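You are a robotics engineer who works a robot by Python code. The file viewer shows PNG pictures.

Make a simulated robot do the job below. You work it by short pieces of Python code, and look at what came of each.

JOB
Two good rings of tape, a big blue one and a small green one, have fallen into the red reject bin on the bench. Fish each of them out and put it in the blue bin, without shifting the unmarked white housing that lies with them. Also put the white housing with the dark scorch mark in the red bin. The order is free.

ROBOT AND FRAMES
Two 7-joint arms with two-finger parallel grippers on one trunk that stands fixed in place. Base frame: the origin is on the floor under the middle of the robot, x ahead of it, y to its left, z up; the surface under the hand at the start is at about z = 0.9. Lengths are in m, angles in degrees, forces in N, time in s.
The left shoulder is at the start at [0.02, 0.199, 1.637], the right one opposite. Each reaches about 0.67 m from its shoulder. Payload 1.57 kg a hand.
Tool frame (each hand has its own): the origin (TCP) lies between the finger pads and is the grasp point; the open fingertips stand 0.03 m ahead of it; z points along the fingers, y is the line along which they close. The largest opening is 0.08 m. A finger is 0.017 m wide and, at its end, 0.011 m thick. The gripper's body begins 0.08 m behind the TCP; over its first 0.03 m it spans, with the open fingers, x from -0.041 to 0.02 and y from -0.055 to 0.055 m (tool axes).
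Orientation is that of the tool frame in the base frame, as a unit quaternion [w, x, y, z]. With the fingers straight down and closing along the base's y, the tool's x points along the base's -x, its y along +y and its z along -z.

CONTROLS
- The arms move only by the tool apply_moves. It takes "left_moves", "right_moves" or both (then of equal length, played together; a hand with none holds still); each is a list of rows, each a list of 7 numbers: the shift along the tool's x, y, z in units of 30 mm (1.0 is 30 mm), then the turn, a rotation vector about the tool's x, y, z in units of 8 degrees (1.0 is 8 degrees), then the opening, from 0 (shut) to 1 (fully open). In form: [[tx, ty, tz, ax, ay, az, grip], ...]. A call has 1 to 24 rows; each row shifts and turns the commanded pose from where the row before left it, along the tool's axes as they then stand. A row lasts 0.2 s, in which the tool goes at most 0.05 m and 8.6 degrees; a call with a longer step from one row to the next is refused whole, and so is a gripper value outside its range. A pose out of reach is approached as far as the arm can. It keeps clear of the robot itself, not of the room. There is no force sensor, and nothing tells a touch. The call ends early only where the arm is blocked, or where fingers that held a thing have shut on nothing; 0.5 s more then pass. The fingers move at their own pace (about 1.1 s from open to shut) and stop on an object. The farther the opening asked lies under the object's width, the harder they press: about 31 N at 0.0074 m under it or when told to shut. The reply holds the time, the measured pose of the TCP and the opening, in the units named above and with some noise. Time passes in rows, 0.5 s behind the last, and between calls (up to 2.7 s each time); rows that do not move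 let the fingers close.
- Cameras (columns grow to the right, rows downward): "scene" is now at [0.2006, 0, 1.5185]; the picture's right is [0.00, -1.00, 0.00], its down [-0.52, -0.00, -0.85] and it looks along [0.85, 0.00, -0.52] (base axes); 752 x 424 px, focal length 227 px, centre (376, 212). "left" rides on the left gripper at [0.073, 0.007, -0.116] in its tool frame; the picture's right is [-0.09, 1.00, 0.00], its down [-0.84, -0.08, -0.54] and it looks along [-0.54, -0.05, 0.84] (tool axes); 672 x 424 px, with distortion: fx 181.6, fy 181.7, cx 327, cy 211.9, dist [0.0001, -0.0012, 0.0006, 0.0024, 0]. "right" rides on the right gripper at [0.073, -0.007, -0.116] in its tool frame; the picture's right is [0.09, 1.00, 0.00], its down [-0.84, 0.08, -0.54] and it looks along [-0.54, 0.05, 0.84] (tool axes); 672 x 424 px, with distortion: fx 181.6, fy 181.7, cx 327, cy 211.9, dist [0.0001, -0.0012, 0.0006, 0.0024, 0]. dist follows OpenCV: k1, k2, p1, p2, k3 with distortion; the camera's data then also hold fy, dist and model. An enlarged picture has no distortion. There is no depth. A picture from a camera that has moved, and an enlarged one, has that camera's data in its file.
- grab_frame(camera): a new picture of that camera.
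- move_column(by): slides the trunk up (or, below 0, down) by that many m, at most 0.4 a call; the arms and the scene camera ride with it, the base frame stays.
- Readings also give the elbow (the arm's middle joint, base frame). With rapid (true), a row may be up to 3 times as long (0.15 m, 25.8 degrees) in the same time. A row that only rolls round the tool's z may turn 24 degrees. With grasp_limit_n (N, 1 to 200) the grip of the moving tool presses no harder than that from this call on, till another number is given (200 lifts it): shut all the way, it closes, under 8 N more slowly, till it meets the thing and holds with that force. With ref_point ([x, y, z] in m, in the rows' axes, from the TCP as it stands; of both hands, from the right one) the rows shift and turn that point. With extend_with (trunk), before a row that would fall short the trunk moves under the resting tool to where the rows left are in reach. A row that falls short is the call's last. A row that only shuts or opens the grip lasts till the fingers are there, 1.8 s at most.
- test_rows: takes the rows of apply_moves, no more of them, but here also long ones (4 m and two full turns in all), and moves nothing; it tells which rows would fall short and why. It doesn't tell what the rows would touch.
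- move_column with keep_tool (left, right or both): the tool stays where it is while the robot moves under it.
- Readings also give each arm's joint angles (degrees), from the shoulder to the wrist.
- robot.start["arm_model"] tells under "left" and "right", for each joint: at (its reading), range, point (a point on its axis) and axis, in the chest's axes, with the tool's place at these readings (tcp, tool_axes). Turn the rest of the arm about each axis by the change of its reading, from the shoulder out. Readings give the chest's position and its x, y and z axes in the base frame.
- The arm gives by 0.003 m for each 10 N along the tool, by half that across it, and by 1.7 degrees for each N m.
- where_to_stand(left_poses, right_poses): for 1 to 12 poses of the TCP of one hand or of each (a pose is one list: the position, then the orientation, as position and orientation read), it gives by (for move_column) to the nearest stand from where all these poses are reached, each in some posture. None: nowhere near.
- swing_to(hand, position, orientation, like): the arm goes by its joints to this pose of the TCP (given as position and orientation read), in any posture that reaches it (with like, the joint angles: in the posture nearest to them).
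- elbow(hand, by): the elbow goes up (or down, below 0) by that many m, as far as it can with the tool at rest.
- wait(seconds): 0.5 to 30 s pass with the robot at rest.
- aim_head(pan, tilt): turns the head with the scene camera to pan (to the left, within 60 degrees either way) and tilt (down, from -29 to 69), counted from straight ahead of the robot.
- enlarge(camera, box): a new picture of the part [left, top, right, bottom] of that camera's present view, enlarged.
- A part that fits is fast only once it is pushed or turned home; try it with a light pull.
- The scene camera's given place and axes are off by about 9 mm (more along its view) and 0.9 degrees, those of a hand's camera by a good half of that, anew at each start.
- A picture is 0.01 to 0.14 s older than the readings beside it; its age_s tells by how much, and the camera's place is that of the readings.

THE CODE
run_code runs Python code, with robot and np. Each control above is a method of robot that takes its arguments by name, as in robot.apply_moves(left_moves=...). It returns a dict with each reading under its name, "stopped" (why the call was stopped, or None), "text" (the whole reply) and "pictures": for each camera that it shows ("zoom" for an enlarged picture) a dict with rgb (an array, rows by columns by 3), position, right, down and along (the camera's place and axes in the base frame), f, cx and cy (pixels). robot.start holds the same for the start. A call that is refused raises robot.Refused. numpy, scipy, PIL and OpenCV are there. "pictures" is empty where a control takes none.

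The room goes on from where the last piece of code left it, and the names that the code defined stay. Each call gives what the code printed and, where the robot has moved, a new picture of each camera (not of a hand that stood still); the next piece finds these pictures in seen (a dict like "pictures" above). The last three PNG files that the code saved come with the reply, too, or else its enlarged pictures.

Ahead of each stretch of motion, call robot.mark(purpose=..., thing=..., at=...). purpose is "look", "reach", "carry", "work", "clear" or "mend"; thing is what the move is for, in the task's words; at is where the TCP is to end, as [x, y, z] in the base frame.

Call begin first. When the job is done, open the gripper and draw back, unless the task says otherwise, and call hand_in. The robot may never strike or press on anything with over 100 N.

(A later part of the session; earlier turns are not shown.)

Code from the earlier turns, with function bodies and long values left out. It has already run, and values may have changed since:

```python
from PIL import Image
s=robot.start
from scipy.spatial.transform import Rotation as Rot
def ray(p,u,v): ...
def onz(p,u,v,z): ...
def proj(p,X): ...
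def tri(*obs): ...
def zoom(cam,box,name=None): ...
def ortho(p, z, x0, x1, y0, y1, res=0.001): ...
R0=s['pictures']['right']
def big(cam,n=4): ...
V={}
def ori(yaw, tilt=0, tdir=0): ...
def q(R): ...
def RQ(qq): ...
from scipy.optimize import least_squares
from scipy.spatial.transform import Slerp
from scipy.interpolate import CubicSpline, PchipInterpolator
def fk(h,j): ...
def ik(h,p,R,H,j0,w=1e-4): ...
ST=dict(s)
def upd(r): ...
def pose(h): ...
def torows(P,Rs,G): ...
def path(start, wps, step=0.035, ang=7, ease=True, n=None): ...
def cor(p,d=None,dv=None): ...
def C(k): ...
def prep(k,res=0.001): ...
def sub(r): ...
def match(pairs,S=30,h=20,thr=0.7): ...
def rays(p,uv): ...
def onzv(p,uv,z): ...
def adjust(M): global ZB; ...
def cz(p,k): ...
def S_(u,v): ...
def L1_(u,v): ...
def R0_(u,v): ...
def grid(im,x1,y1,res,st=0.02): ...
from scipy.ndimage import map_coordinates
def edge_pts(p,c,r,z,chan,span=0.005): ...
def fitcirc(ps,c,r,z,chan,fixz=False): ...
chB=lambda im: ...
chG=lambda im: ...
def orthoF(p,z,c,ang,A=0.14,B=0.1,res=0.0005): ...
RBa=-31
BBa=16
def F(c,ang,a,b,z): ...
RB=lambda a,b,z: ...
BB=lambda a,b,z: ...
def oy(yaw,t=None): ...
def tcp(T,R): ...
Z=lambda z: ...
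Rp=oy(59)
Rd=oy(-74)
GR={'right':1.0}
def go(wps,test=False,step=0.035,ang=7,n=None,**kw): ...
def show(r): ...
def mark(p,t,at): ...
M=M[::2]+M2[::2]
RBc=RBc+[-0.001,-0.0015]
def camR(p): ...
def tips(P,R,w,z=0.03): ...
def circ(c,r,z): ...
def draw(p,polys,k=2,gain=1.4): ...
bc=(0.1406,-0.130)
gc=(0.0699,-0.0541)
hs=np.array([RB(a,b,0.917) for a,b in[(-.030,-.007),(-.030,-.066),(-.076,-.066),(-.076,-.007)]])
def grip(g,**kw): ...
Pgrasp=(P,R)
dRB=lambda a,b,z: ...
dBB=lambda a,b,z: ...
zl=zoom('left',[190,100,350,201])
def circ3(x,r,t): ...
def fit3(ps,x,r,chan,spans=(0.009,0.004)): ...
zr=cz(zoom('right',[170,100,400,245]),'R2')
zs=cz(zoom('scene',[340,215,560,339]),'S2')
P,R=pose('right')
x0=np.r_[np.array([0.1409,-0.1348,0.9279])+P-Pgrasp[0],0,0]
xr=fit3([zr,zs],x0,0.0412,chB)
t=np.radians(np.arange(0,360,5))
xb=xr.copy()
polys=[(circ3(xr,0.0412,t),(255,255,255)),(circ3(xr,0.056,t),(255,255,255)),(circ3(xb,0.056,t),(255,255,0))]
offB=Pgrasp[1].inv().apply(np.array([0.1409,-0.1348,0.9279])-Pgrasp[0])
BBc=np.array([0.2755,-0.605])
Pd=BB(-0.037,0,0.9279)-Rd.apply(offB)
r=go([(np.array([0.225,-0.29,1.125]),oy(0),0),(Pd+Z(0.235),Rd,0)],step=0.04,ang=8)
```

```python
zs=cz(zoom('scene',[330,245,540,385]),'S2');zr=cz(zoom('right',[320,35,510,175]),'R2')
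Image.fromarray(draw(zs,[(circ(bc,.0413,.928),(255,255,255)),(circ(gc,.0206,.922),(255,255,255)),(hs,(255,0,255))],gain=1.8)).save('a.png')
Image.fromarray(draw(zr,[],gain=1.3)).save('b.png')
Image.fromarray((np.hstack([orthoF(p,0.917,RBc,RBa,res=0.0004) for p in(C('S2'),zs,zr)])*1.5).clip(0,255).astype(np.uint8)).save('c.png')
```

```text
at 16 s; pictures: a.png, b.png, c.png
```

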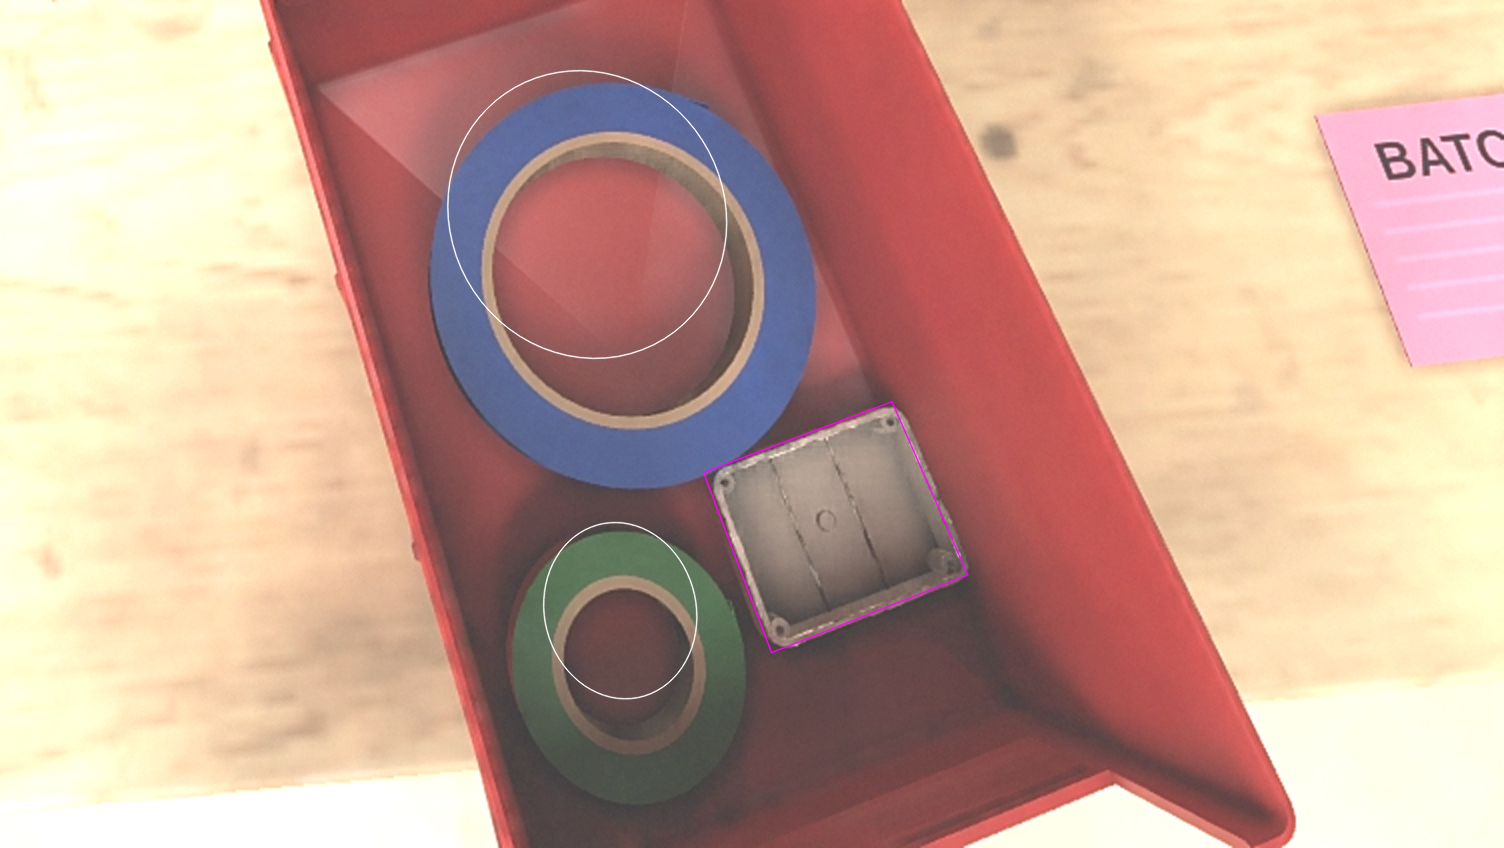

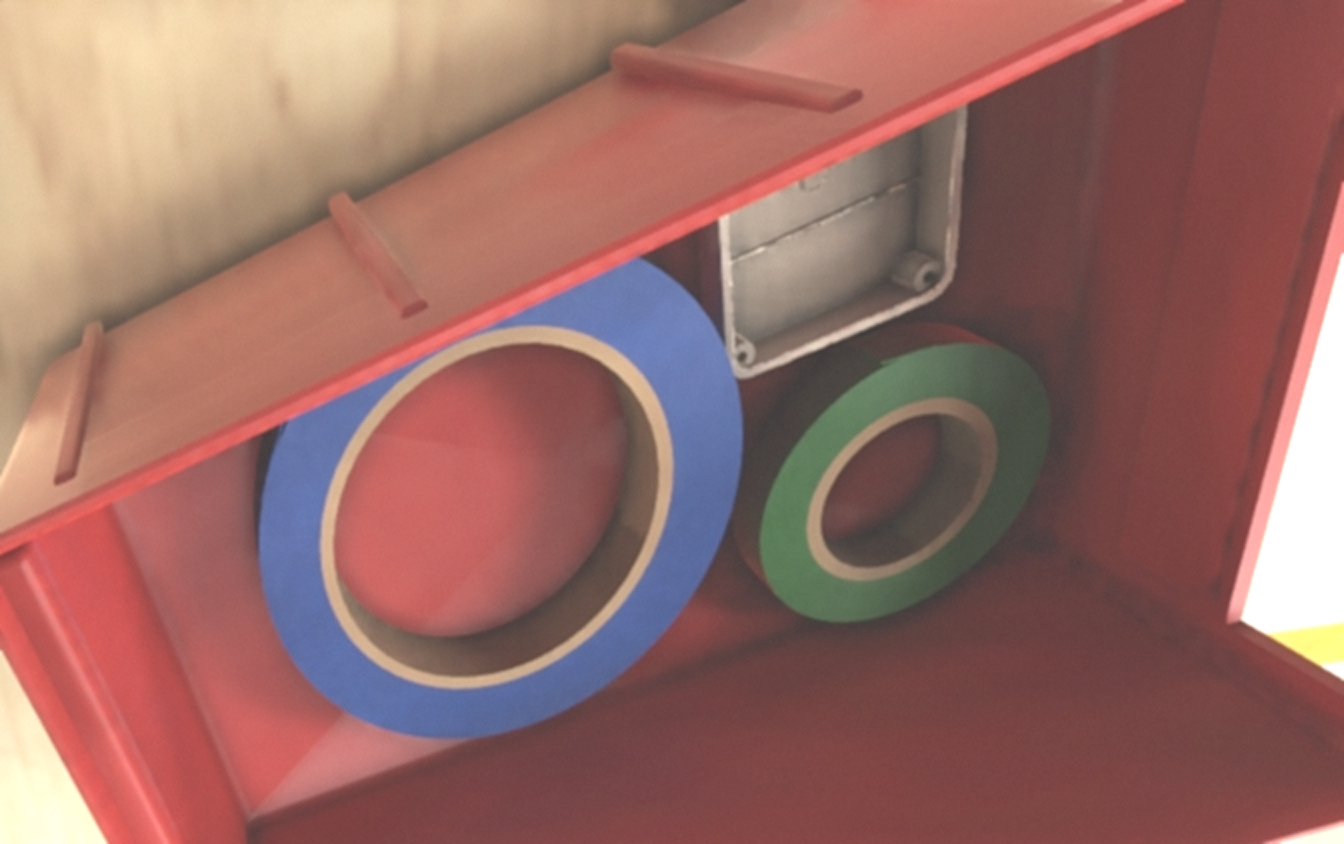

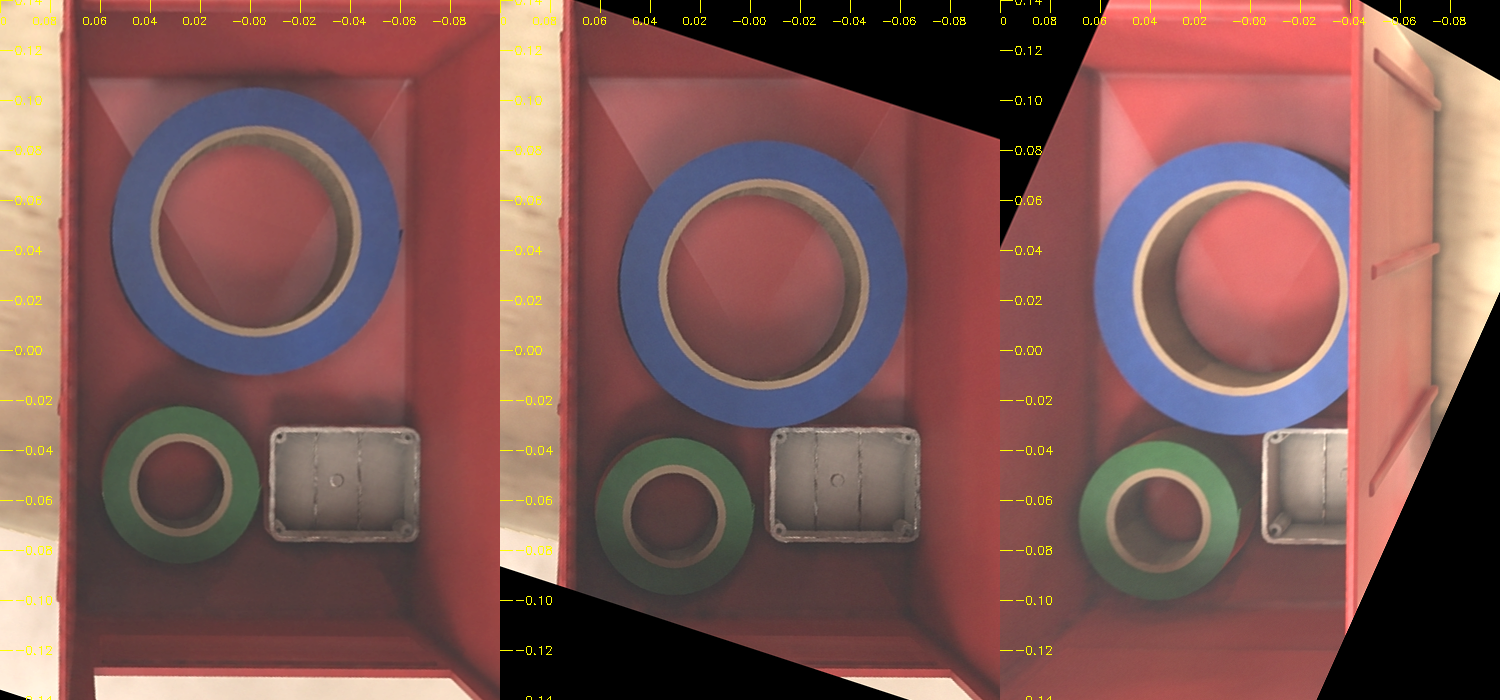

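```python
V['R5']=big('right',3)
M3=match([('S2','R5'),('R2','R5'),('S2','R3'),('L0','R5')],S=8);M=M+M3[::2];adjust(M)
zs=cz(zoom('scene',[330,245,540,385]),'S2');zr=cz(zoom('right',[320,35,510,175]),'R5')
def toRB(X): d=np.array(X)[...,:2]-RBc;c,s_=np.cos(np.radians(RBa)),np.sin(np.radians(RBa));return np.stack([d[...,0]*c+d[...,1]*s_,-d[...,0]*s_+d[...,1]*c],-1)
b2=fitcirc([zs,zr],RB(0.026,-0.003,0)[:2],0.0412,0.928,chB);g2=fitcirc([zs,zr],RB(-0.066,0.031,0)[:2],0.0205,0.922,chG)
print(b2,toRB(b2[0]),g2,toRB(g2[0]))
print('old blue',fitcirc([C(k) for k in('L0','R0','S1','R2','S2','R3')],(0.141,-0.129),0.041,0.93,chB))
P0,Rr0=np.array(s['right_position']),RQ(s['right_orientation'])
for nm,uv,x in [('plate',(525,718),.019),('plate',(1120,745),.019),('plate',(412,900),.019),('plate',(1226,920),.019),('teal',(325,1058),.019),('teal',(1290,1058),.019),('tipL',(698,447),.0085),('tipR',(933,467),.0085),('stepL',(617,498),.0085),('stepLin',(637,493),.0085),('blockL',(470,675),.01),('blockR',(1152,715),.01)]:
    o,d=ray(*R0_(*uv));o=Rr0.inv().apply(o-P0);d=Rr0.inv().apply(d);print(nm,(o+d*(x-o[0])/d[0]).round(4))
Image.fromarray(np.vstack([np.hstack([orthoF(C(k),1.023,RBc,RBa) for k in('R2','S2','R3','R5')]),np.hstack([orthoF(C(k),1.023,BBc,BBa) for k in('L0','R0','R2','S2')])])).save('a.png')
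```

```text
S2 R5 217
R2 R5 158
S2 R3 10
L0 R5 193
left [ 2.7 -3.2  4.4] [-0.23  0.44  0.29] sd [0.7 1.2 1.2] [0.05 0.08 0.06]
right [-1.1 -0.7 -1.4] [-0.69  0.28  0.36] sd [0.7 1.2 1. ] [0.04 0.06 0.07]
scene [ -4.   -6.1 -17. ] [-0.46 -0.32 -0.64] sd [0.8 0.8 1.4] [0.06 0.06 0.09]
ZB 0.9001712947227415 0.0011964662590194055 median res mm 0.15364535691886338
(array([ 0.1214, -0.1209,  0.9295,  0.0412]), np.float64(7e-05), [72, 72]) [ 0.02552044 -0.00228194] (array([ 0.0608, -0.0444,  0.9234,  0.0205]), np.float64(0.0001), [72, 72]) [-0.06582431  0.03208005]
old blue (array([ 0.1408, -0.1289,  0.929 ,  0.0413]), np.float64(9e-05), [72, 72, 72, 72, 72, 61])
plate [ 0.019  -0.0395 -0.0808]
plate [ 0.019   0.0395 -0.0807]
plate [ 0.019  -0.04   -0.0996]
plate [ 0.019   0.0397 -0.0996]
teal [ 0.019  -0.0395 -0.1092]
teal [ 0.019   0.038  -0.1089]
tipL [ 0.0085 -0.0413  0.0293]
tipR [0.0085 0.0404 0.0287]
stepL [ 0.0085 -0.0552 -0.0081]
stepLin [ 0.0085 -0.051  -0.0047]
blockL [ 0.01   -0.0568 -0.0681]
blockR [ 0.01    0.0565 -0.069 ]
at 16 s; pictures: a.png
```

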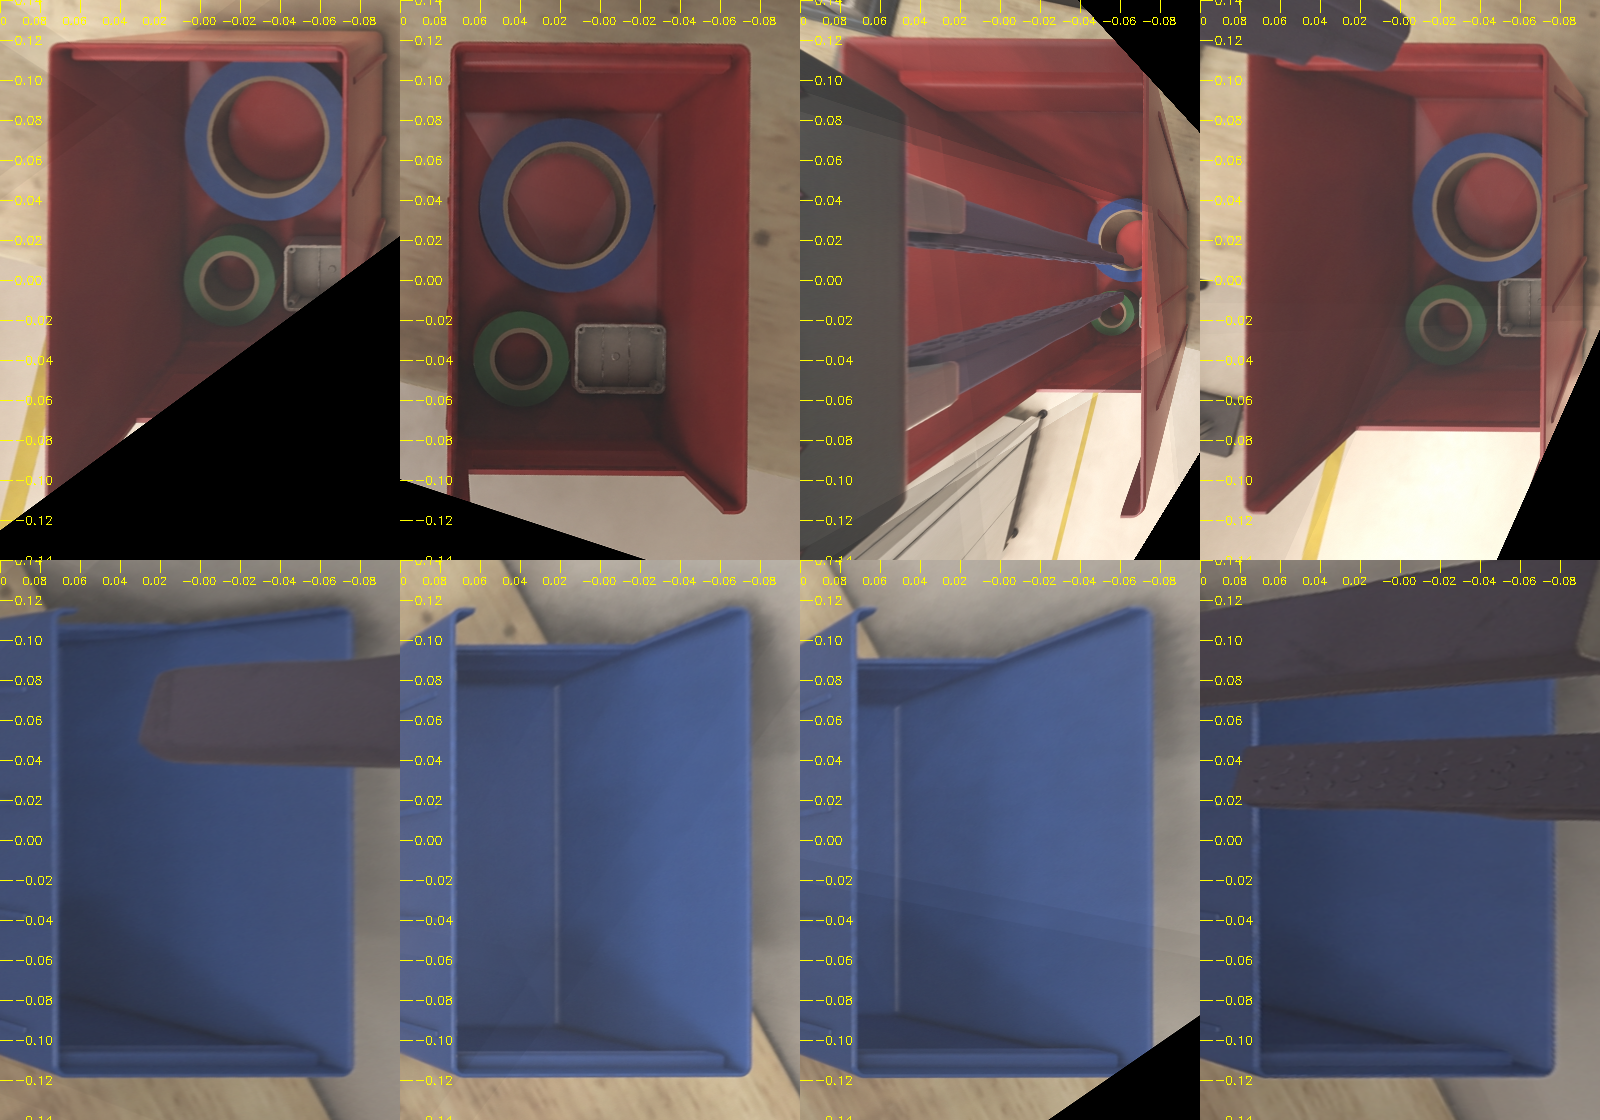

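```python
BBc=BB(-0.001,-0.0015,0)[:2]
def boxpts(x,y,z): return np.array(np.meshgrid(np.linspace(*x,7),np.linspace(*y,7),np.linspace(*z,16))).reshape(3,-1).T
def hand(w):
    L=[boxpts((-.02,.02),(-.04,.04),(-.08,-.12)),boxpts((-.041,-.02),(-.025,.025),(-.08,-.115)),boxpts((.06,.095),(-.03,.02),(-.116,-.145))]
    for sg in(1,-1): L+=[boxpts((-.0085,.0085),(sg*w/2,sg*(w/2+.0115)),(.03,-.005)),boxpts((-.01,.01),(sg*w/2,sg*(w/2+.0165)),(-.006,-.09))]
    return np.vstack(L)
def clear(P,R,w,rings):
    X=P+R.apply(hand(w));uv=toRB(X);m=X[:,2]<1.026
    hw=0.066+0.004*(X[:,2]-0.905)/0.118
    o={'side':(hw-abs(uv[:,1]))[m].min().round(4),'end':(0.105-abs(uv[m,0])).min().round(4),'lowest':X[:,2].min().round(4)}
    for n,(c,ro,zt) in rings.items(): o[n]=(np.linalg.norm(uv[X[:,2]<zt]-c,axis=1)-ro).min().round(4)
    return o
bu=toRB(b2[0]);gu=toRB(g2[0])
def pinch(cu,rad,th,yaw,zt,zmid,t=12):
    R=oy(yaw,t);zt_=R.apply([0,0,1]);m=RB(cu[0]+rad*np.cos(np.radians(th)),cu[1]+rad*np.sin(np.radians(th)),zmid)
    return tcp(m+zt_*(zt-zmid)/zt_[2],R),R
for th in(125,130,135,140,145):
    P,R=pinch(bu+[0.002,0.0005],0.0467,th,59+th-180,0.9085,0.919);print(th,P.round(4),clear(P,R,0.030,{'green':(gu,0.031,0.924)}))
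```

```text
125 [ 0.1161 -0.0752  0.9378] {'side': np.float64(0.0013), 'end': np.float64(0.0476), 'lowest': np.float64(0.9067), 'green': np.float64(0.0172)}
130 [ 0.1121 -0.076   0.9378] {'side': np.float64(0.0044), 'end': np.float64(0.0439), 'lowest': np.float64(0.9067), 'green': np.float64(0.0112)}
135 [ 0.1082 -0.0772  0.9378] {'side': np.float64(0.0074), 'end': np.float64(0.0408), 'lowest': np.float64(0.9067), 'green': np.float64(0.0056)}
140 [ 0.1044 -0.0786  0.9378] {'side': np.float64(0.0108), 'end': np.float64(0.0385), 'lowest': np.float64(0.9067), 'green': np.float64(0.0007)}
145 [ 0.1007 -0.0805  0.9378] {'side': np.float64(0.0148), 'end': np.float64(0.0369), 'lowest': np.float64(0.9067), 'green': np.float64(-0.0031)}
at 16 s; pictures: none, as the robot has not moved
```

```python
Pp2,Rp2=pinch(bu+[0.002,0.0005],0.0467,134,13,0.9085,0.919)
W=[pose('right'),(Pp2+Z(.135),Rp2),(Pp2,Rp2),(Pp2+Z(.15),Rp2)]
print(robot.test_rows(right_moves=torows([w[0] for w in W],[w[1] for w in W],[.4]*len(W)))['text'])
mark('mend','big blue ring of tape',Pp2)
r=go([(Pp2+Z(0.135),Rp2,0.37),(Pp2+Z(0.035),Rp2,0.37)],step=0.03)
def nowpose(n=6):
    # TCP from the hand camera's reported pose, averaged
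    ps=[robot.grab_frame(camera='right')['pictures']['right'] for _ in range(n)]
    Rm=RQ(s['right_orientation']).inv()*camR(R0)
    Rs=Rot.concatenate([camR(p)*Rm.inv() for p in ps]);R=Rs.mean()
    X=np.array([p['position'] for p in ps]);return X.mean(0)-R.apply([0.0736,-0.0065,-0.1162]),R,X.std(0)
print(nowpose())
zs=cz(zoom('scene',[330,245,540,385]),'S2');zr=cz(zoom('right',[222,90,432,222]),'R5');P,R=pose('right')
polys=[(t,(255,255,0)) for t in tips(P,R,0.030)]+[(t,(0,255,255)) for t in tips(Pp2,Rp2,0.030)]+[(circ(b2[0],.0412,.929),(255,255,255)),(circ(g2[0],.0205,.923),(255,255,255)),(hs,(255,0,255))]
Image.fromarray(draw(zr,polys)).save('a.png');Image.fromarray(draw(zs,polys,gain=1.8)).save('b.png')
```

```text
every row is in reach
stopped None {'time_s': 18.5, 'right_position': [0.1099, -0.076, 0.9737], 'right_width': 0.0295, 'right_joint angles': [-13.6, 21.8, -60.7, 96.8, -12.0, -63.8, 54.2], 'right_elbow': [-0.0209, -0.2648, 1.2728], 'chest position': [-0.0, 0.0006, 1.5016]}
err mm [0.9 0.9 0.9] deg [ 0.13 -0.12  0.17]
(array([ 0.10927544, -0.07648937,  0.97432556]), Rotation.from_matrix(array([[-9.52388378e-01, -2.26232039e-01,  2.04390418e-01],
                            [-2.21231731e-01,  9.74073425e-01,  4.73020599e-02],
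                            [-2.09792516e-01, -1.67713763e-04, -9.77745914e-01]])), array([0.00000000e+00, 1.38777878e-17, 0.00000000e+00]))
at 19 s; pictures: scene, right, a.png, b.png
```

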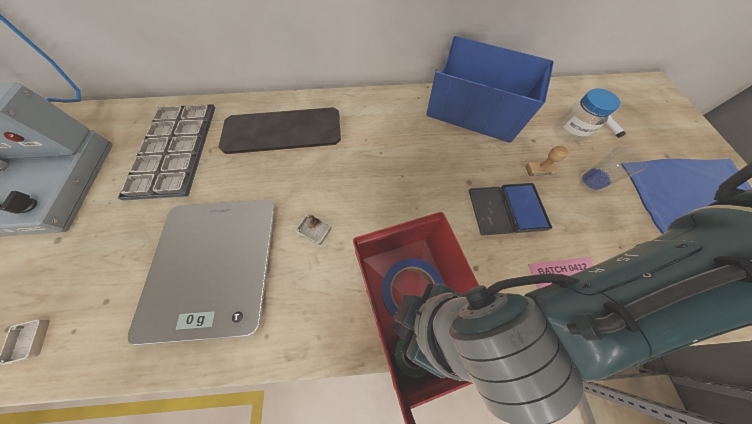

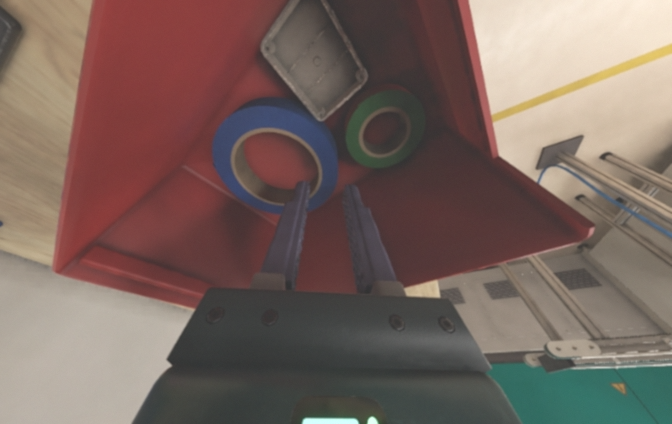

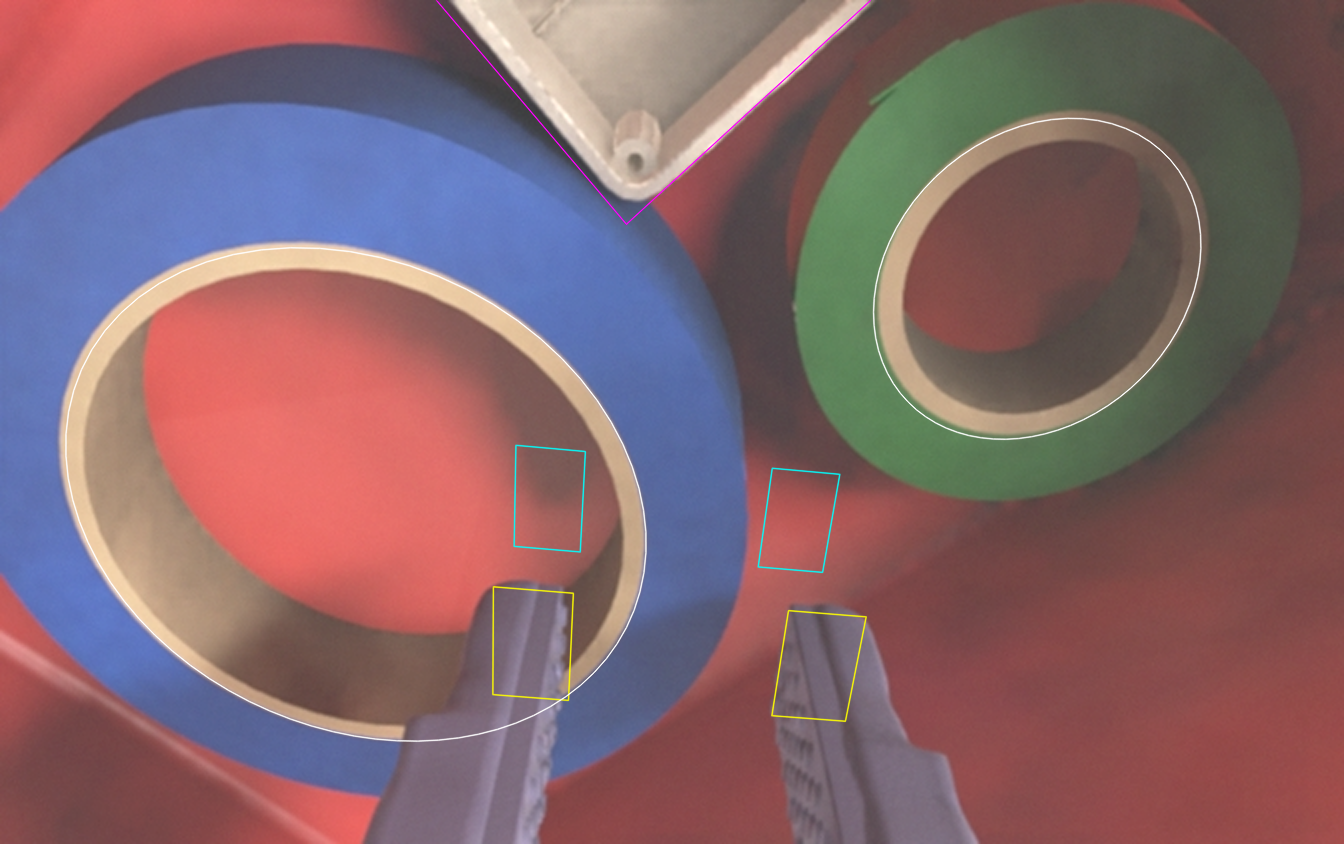

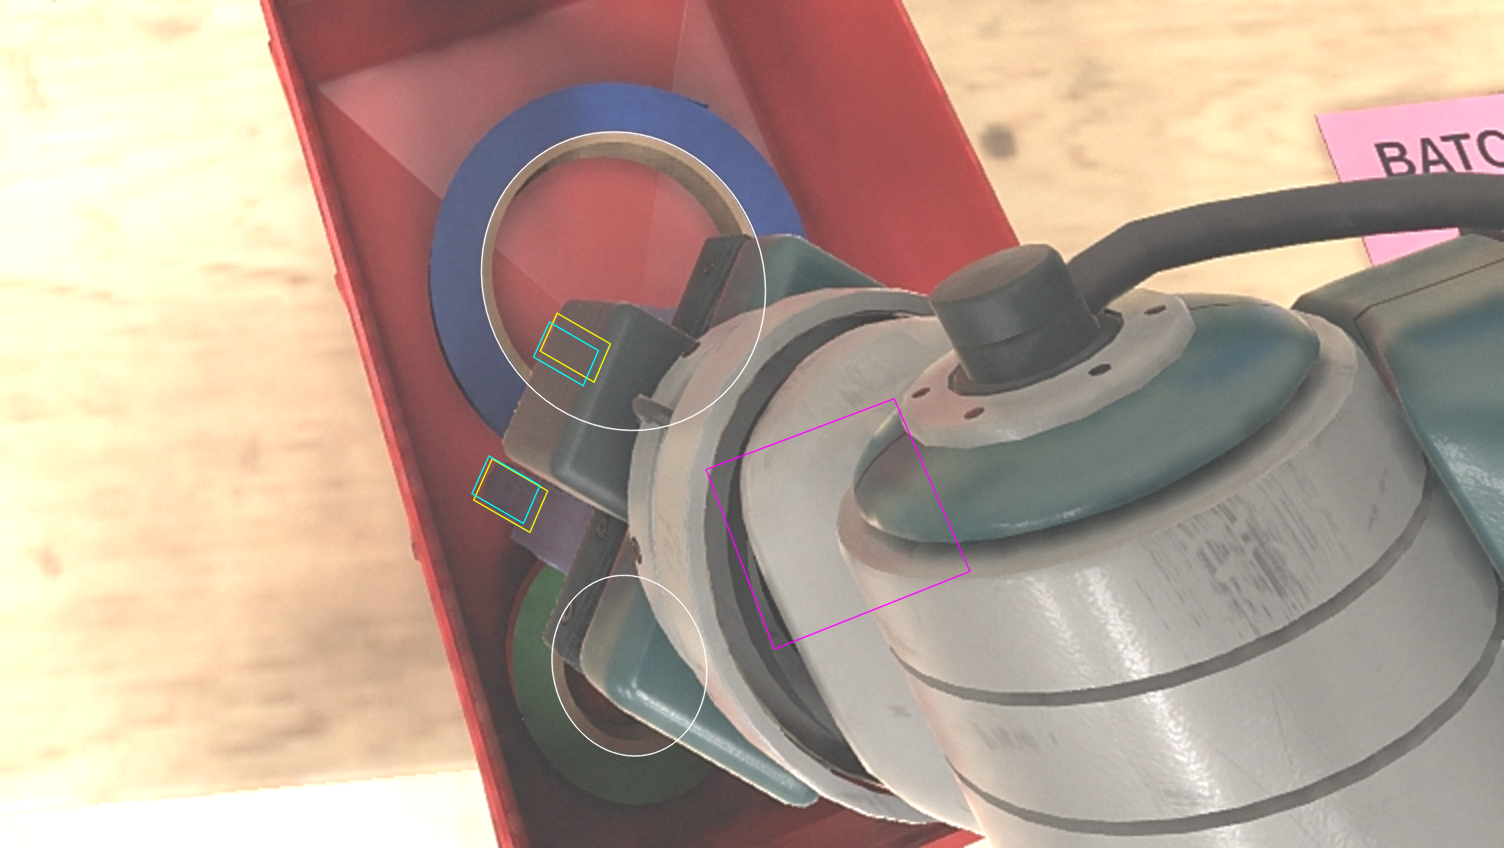

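```python
P,R=pose('right');tg=np.array([P[0]+0.0003,P[1]-0.0003,0.9365])
mark('mend','big blue ring of tape',tg)
r=go([(tg,Rp2,0.37)],n=3)
if not r['stopped']:
    grip(0.0)
zr=cz(zoom('right',[170,60,450,236]),'R5');P,R=pose('right');Pgrasp=(P,R)
xr=fit3([zr],np.r_[b2[0][:3],0,0],0.0412,chB);print(toRB(xr[:3]))
polys=[(t,(255,255,0)) for t in tips(P,R,ST['right_width'])]+[(circ(b2[0],.0412,.929),(255,255,255)),(circ(g2[0],.0205,.923),(255,255,255)),(hs,(255,0,255))]
Image.fromarray(draw(zr,polys)).save('a.png')
zoom('right',[280,160,380,223],'b.png');
```

```text
stopped None {'time_s': 19.5, 'right_position': [0.1096, -0.0767, 0.9355], 'right_width': 0.0295, 'right_joint angles': [-11.8, 17.4, -60.4, 82.6, -13.5, -54.4, 56.2], 'right_elbow': [-0.0157, -0.2481, 1.2691], 'chest position': [-0.0, 0.0006, 1.5016]}
err mm [-0.6 -0.4 -1. ] deg [ 0.16  0.   -0.28]
stopped None {'time_s': 20.3, 'right_position': [0.1097, -0.0766, 0.9357], 'right_width': 0.0187, 'right_joint angles': [-11.9, 17.4, -60.4, 82.6, -13.5, -54.4, 56.2], 'right_elbow': [-0.0157, -0.2481, 1.2691], 'chest position': [-0.0, 0.0006, 1.5016]}
ctr [ 0.121  -0.1218  0.9281] tilt [-0.2 -0.1] res 3e-05 [71]
[ 0.02564166 -0.00320275]
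at 20 s; pictures: scene, right, a.png, b.png
```

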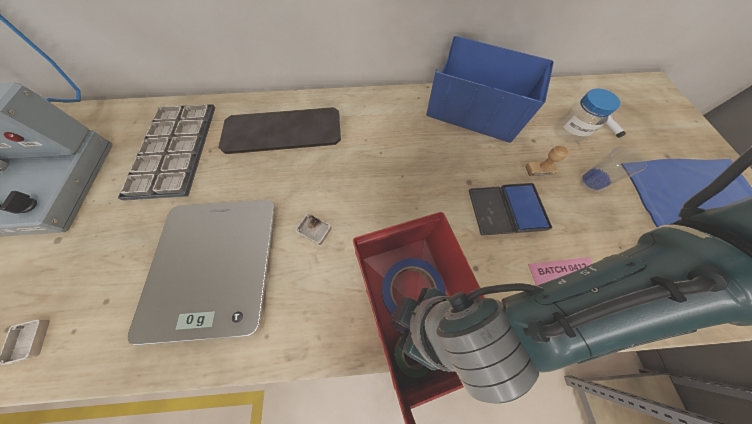

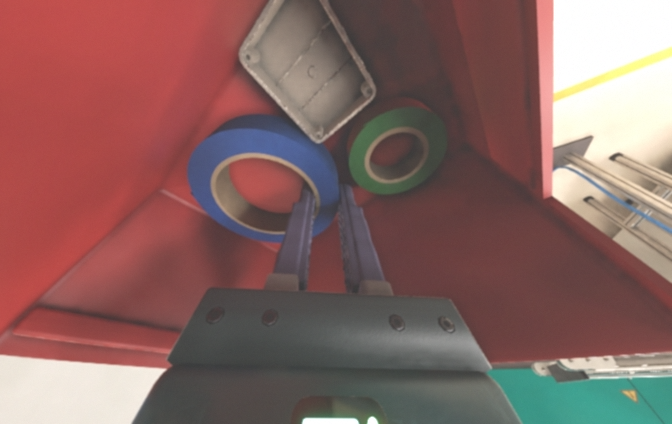

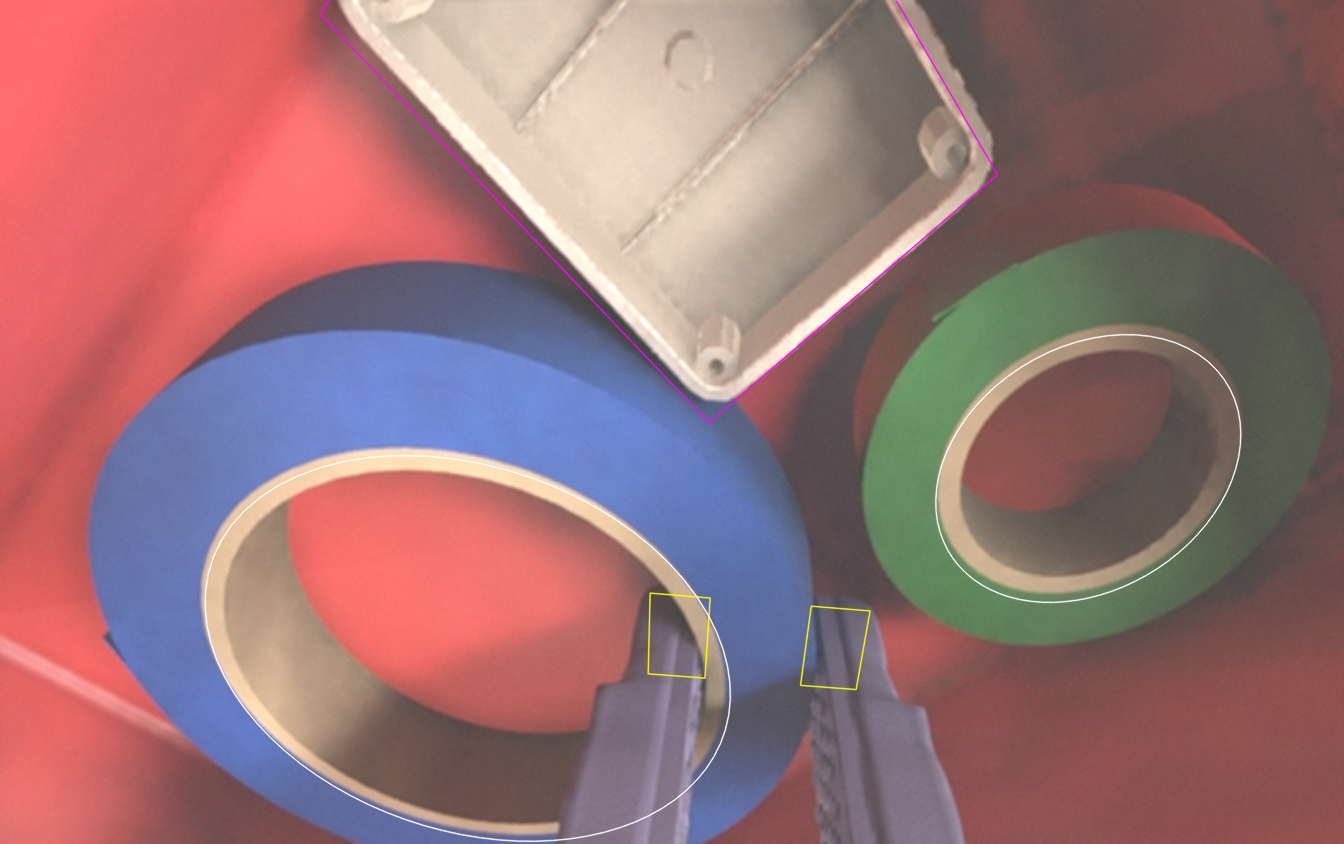

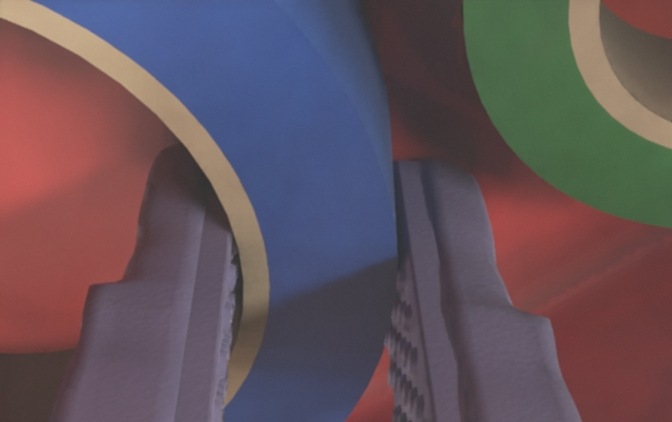

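```python
def spath(start,wps,N,ramp=4,ang=7,step=0.035):
    W=[start]+wps;P=np.array([w[0] for w in W],float);Rs=Rot.concatenate([w[1] for w in W]);G=[w[2] for w in W]
    c=[max(np.linalg.norm(P[i+1]-P[i])/step,np.degrees((Rs[i].inv()*Rs[i+1]).magnitude())/ang,1e-3) for i in range(len(W)-1)]
    T=np.r_[0,np.cumsum(c)];i=np.arange(N);v=np.minimum(1,np.minimum((i+0.5)/ramp,(N-i-0.5)/ramp))
    t=np.clip(np.r_[0,np.cumsum(v)]/v.sum()*T[-1],0,T[-1]);PP=PchipInterpolator(T,P)(t);RR=Slerp(T,Rs)(t)
    return torows(PP,RR,np.interp(t,T,G)),PP,RR
def gos(wps,N,ramp=4,test=False,**kw):
    rows,PP,RR=spath((*pose('right'),GR['right']),wps,N,ramp);A=np.array(rows)
    mx=(np.linalg.norm(A[:,:3],axis=1).max(),np.linalg.norm(A[:,3:6],axis=1).max())
    t=robot.test_rows(right_moves=rows)['text']
    if test or 'every row is in reach' not in t or mx[0]>1.66 or mx[1]>1.07:
        print(len(rows),mx,t);print(PP.round(3));return None
    r=robot.apply_moves(right_moves=rows,**kw);GR['right']=wps[-1][2];show(r)
    P,R=pose('right');print('err mm',((P-wps[-1][0])*1000).round(1),'deg',np.degrees((R*wps[-1][1].inv()).as_rotvec()).round(2))
    return r
offB=R.inv().apply(xr[:3]-P);zB=xr[2]
Pd=BB(-0.037,0,zB)-Rd.apply(offB);print(offB,Pd)
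mark('carry','big blue ring of tape',Pd)
r=gos([(P+dRB(0.005,0.001,0.015),Rp2,0),(P+dRB(0.012,0.003,0.06),Rp2,0),(P+dRB(0.012,0.003,0.148),Rp2,0)],9,ramp=2.5)
if r and not r['stopped']:
    zr=cz(zoom('right',[170,90,420,248]),'R5');P,R=pose('right')
    x=fit3([zr],np.r_[P+R.apply(offB),0,0],0.0412,chB);sl=R.inv().apply(x[:3]-P)-offB;print('slip',sl)
    if np.linalg.norm(sl)<0.0025 and np.degrees(abs(x[3:]).max())<2.5:
        r=gos([(np.array([0.235,-0.27,1.11]),oy(-25),0),(Pd+Z(0.235),Rd,0)],24,ramp=6)
```

```text
[ 0.00049484 -0.04655784  0.00756546] [ 0.28383963 -0.60303629  0.93558233]
stopped None {'time_s': 22.5, 'right_position': [0.1237, -0.0813, 1.0845], 'right_width': 0.0187, 'right_joint angles': [-14.2, 26.9, -58.5, 129.1, -7.6, -91.2, 48.4], 'right_elbow': [-0.0211, -0.2866, 1.2809], 'chest position': [-0.0, 0.0006, 1.502]}
err mm [ 2.2 -1.1  0.8] deg [-0.05  0.44  0.17]
ctr [ 0.1349 -0.1268  1.0771] tilt [-0.1  0.4] res 4e-05 [80]
slip [ 0.00048735 -0.00030531 -0.00024861]
stopped None {'time_s': 27.6, 'right_position': [0.2794, -0.6005, 1.1704], 'right_width': 0.0187, 'right_joint angles': [32.8, 57.8, -4.8, 37.1, 42.5, -75.6, 34.4], 'right_elbow': [0.1099, -0.3994, 1.4093], 'chest position': [-0.0, 0.0006, 1.5024]}
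err mm [-4.4  2.5 -0.2] deg [-0.21 -0.62  0.25]
at 28 s; pictures: scene, right, 216_zoom.png
```

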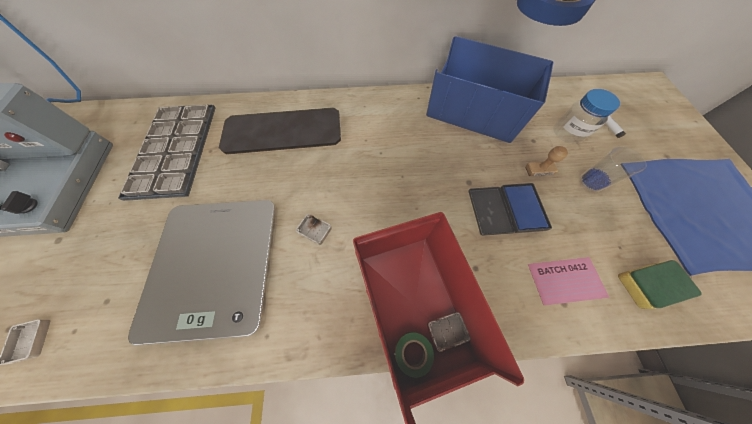

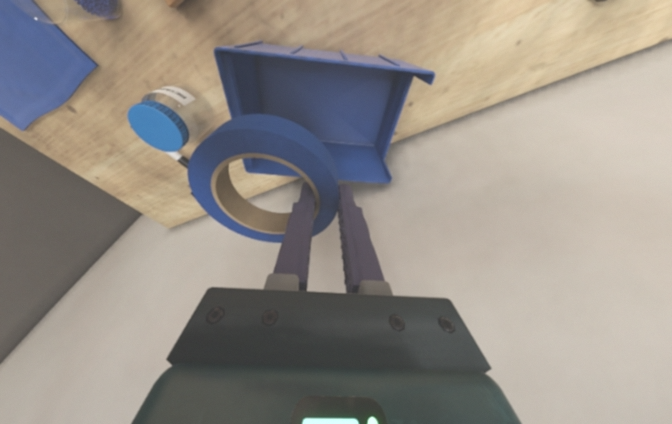

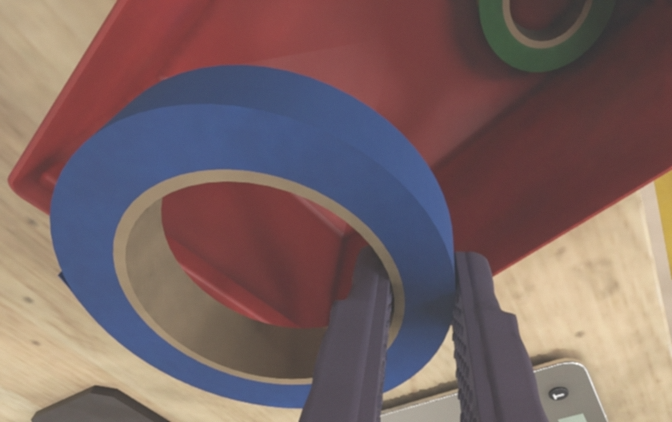

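```python
def toBB(X): d=np.array(X)[...,:2]-BBc;c,s_=np.cos(np.radians(BBa)),np.sin(np.radians(BBa));return np.stack([d[...,0]*c+d[...,1]*s_,-d[...,0]*s_+d[...,1]*c],-1)
def czr(box): p=zoom('right',box);p['cam']='right';return cor(p)
zr=czr([160,30,480,245]);P,R=pose('right')
x=fit3([zr],np.r_[P+R.apply(offB),0,0],0.0412,chB);print('slip',R.inv().apply(x[:3]-P)-offB,'ring in bin frame',toBB(x[:3]),toBB(P))
Image.fromarray(np.hstack([orthoF(zr,z,BBc,BBa,res=0.0004) for z in(1.023,0.905)])).save('a.png')
zl=zoom('left',[0,200,340,424]);zl['cam']='left';zl=cor(zl);Image.fromarray(zl['rgb']).save('b.png')
```

```text
ctr [ 0.2344 -0.6165  1.1632] tilt [-0.5 -0.5] res 4e-05 [74]
slip [-0.00177618 -0.00117415 -0.00039358] ring in bin frame [-0.04166567  0.00175508] [0.00598929 0.00475069]
at 28 s; pictures: a.png, b.png
```

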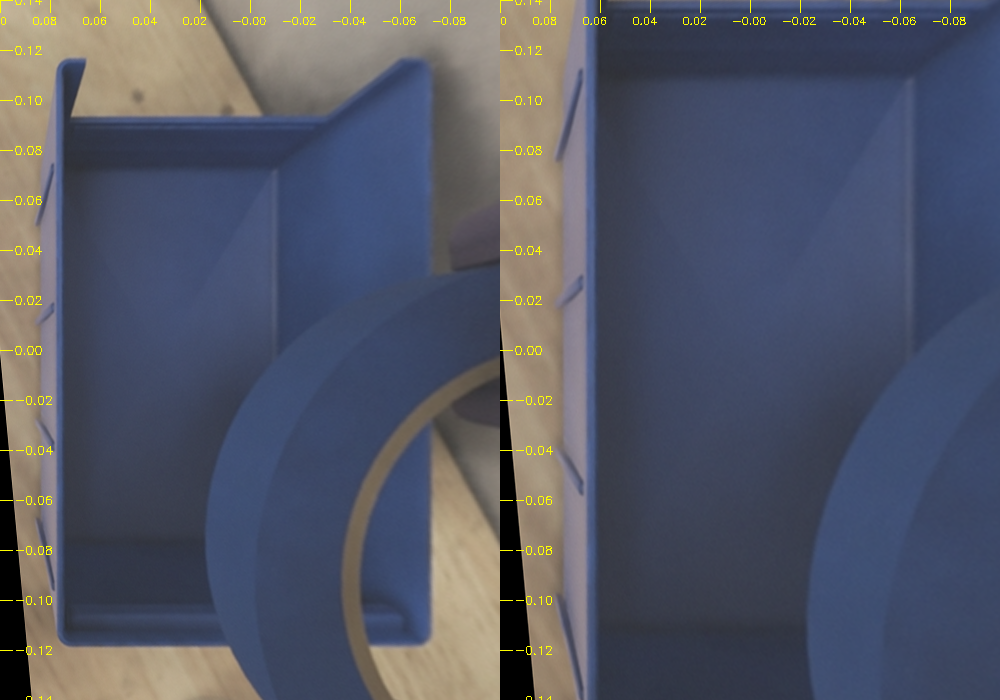

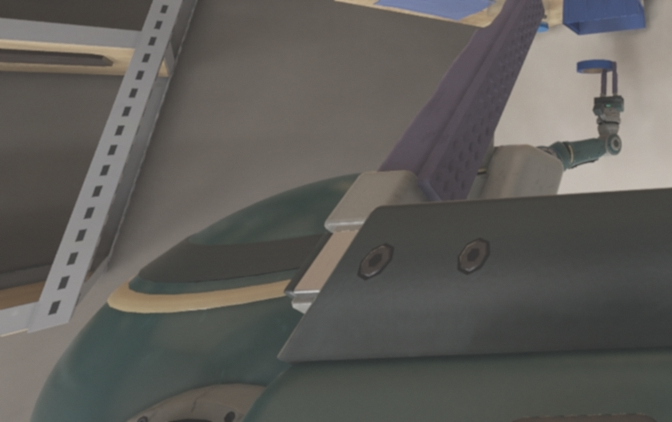

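```python
Pd=P+dBB(0.007,0,0);Pd[2]=0.9357
mark('carry','big blue ring of tape',Pd)
r=go([(P+dBB(0.007,0,0),Rd,0)],n=2)
print(toBB(pose('right')[0]))
r=show(robot.move_column(by=-0.226))
zr=czr([130,30,530,282]);P,R=pose('right')
x=fit3([zr],np.r_[P+R.apply(offB),0,0],0.0412,chB);print('slip',R.inv().apply(x[:3]-P)-offB,'ring in bin frame',toBB(x[:3]),toBB(P))
Image.fromarray(draw(zr,[])).save('a.png')
```

```text
stopped None {'time_s': 28.6, 'right_position': [0.2868, -0.6004, 1.1718], 'right_width': 0.0187, 'right_joint angles': [42.2, 55.7, -8.6, 28.2, 38.7, -74.6, 31.7], 'right_elbow': [0.1315, -0.3929, 1.4198], 'chest position': [-0.0, 0.0007, 1.5024]}
err mm [ 0.7 -1.8  1.4] deg [ 0.3   0.39 -0.25]
[0.01313019 0.0028071 ]
stopped None {'time_s': 31.7, 'right_position': [0.2873, -0.5999, 0.9463], 'right_width': 0.0187, 'right_joint angles': [41.8, 56.2, -9.5, 29.0, 40.0, -74.8, 32.3], 'right_elbow': [0.1292, -0.3946, 1.1907], 'chest position': [0.0007, 0.0014, 1.2749]}
ctr [ 0.2277 -0.4866  1.0219] tilt [ 17.3 -52. ] res 0.0 [11]
slip [ 0.10700037  0.0193442  -0.10666263] ring in bin frame [-0.01233712  0.12852661] [0.01374864 0.00314991]
at 32 s; pictures: scene, right, left, a.png
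```

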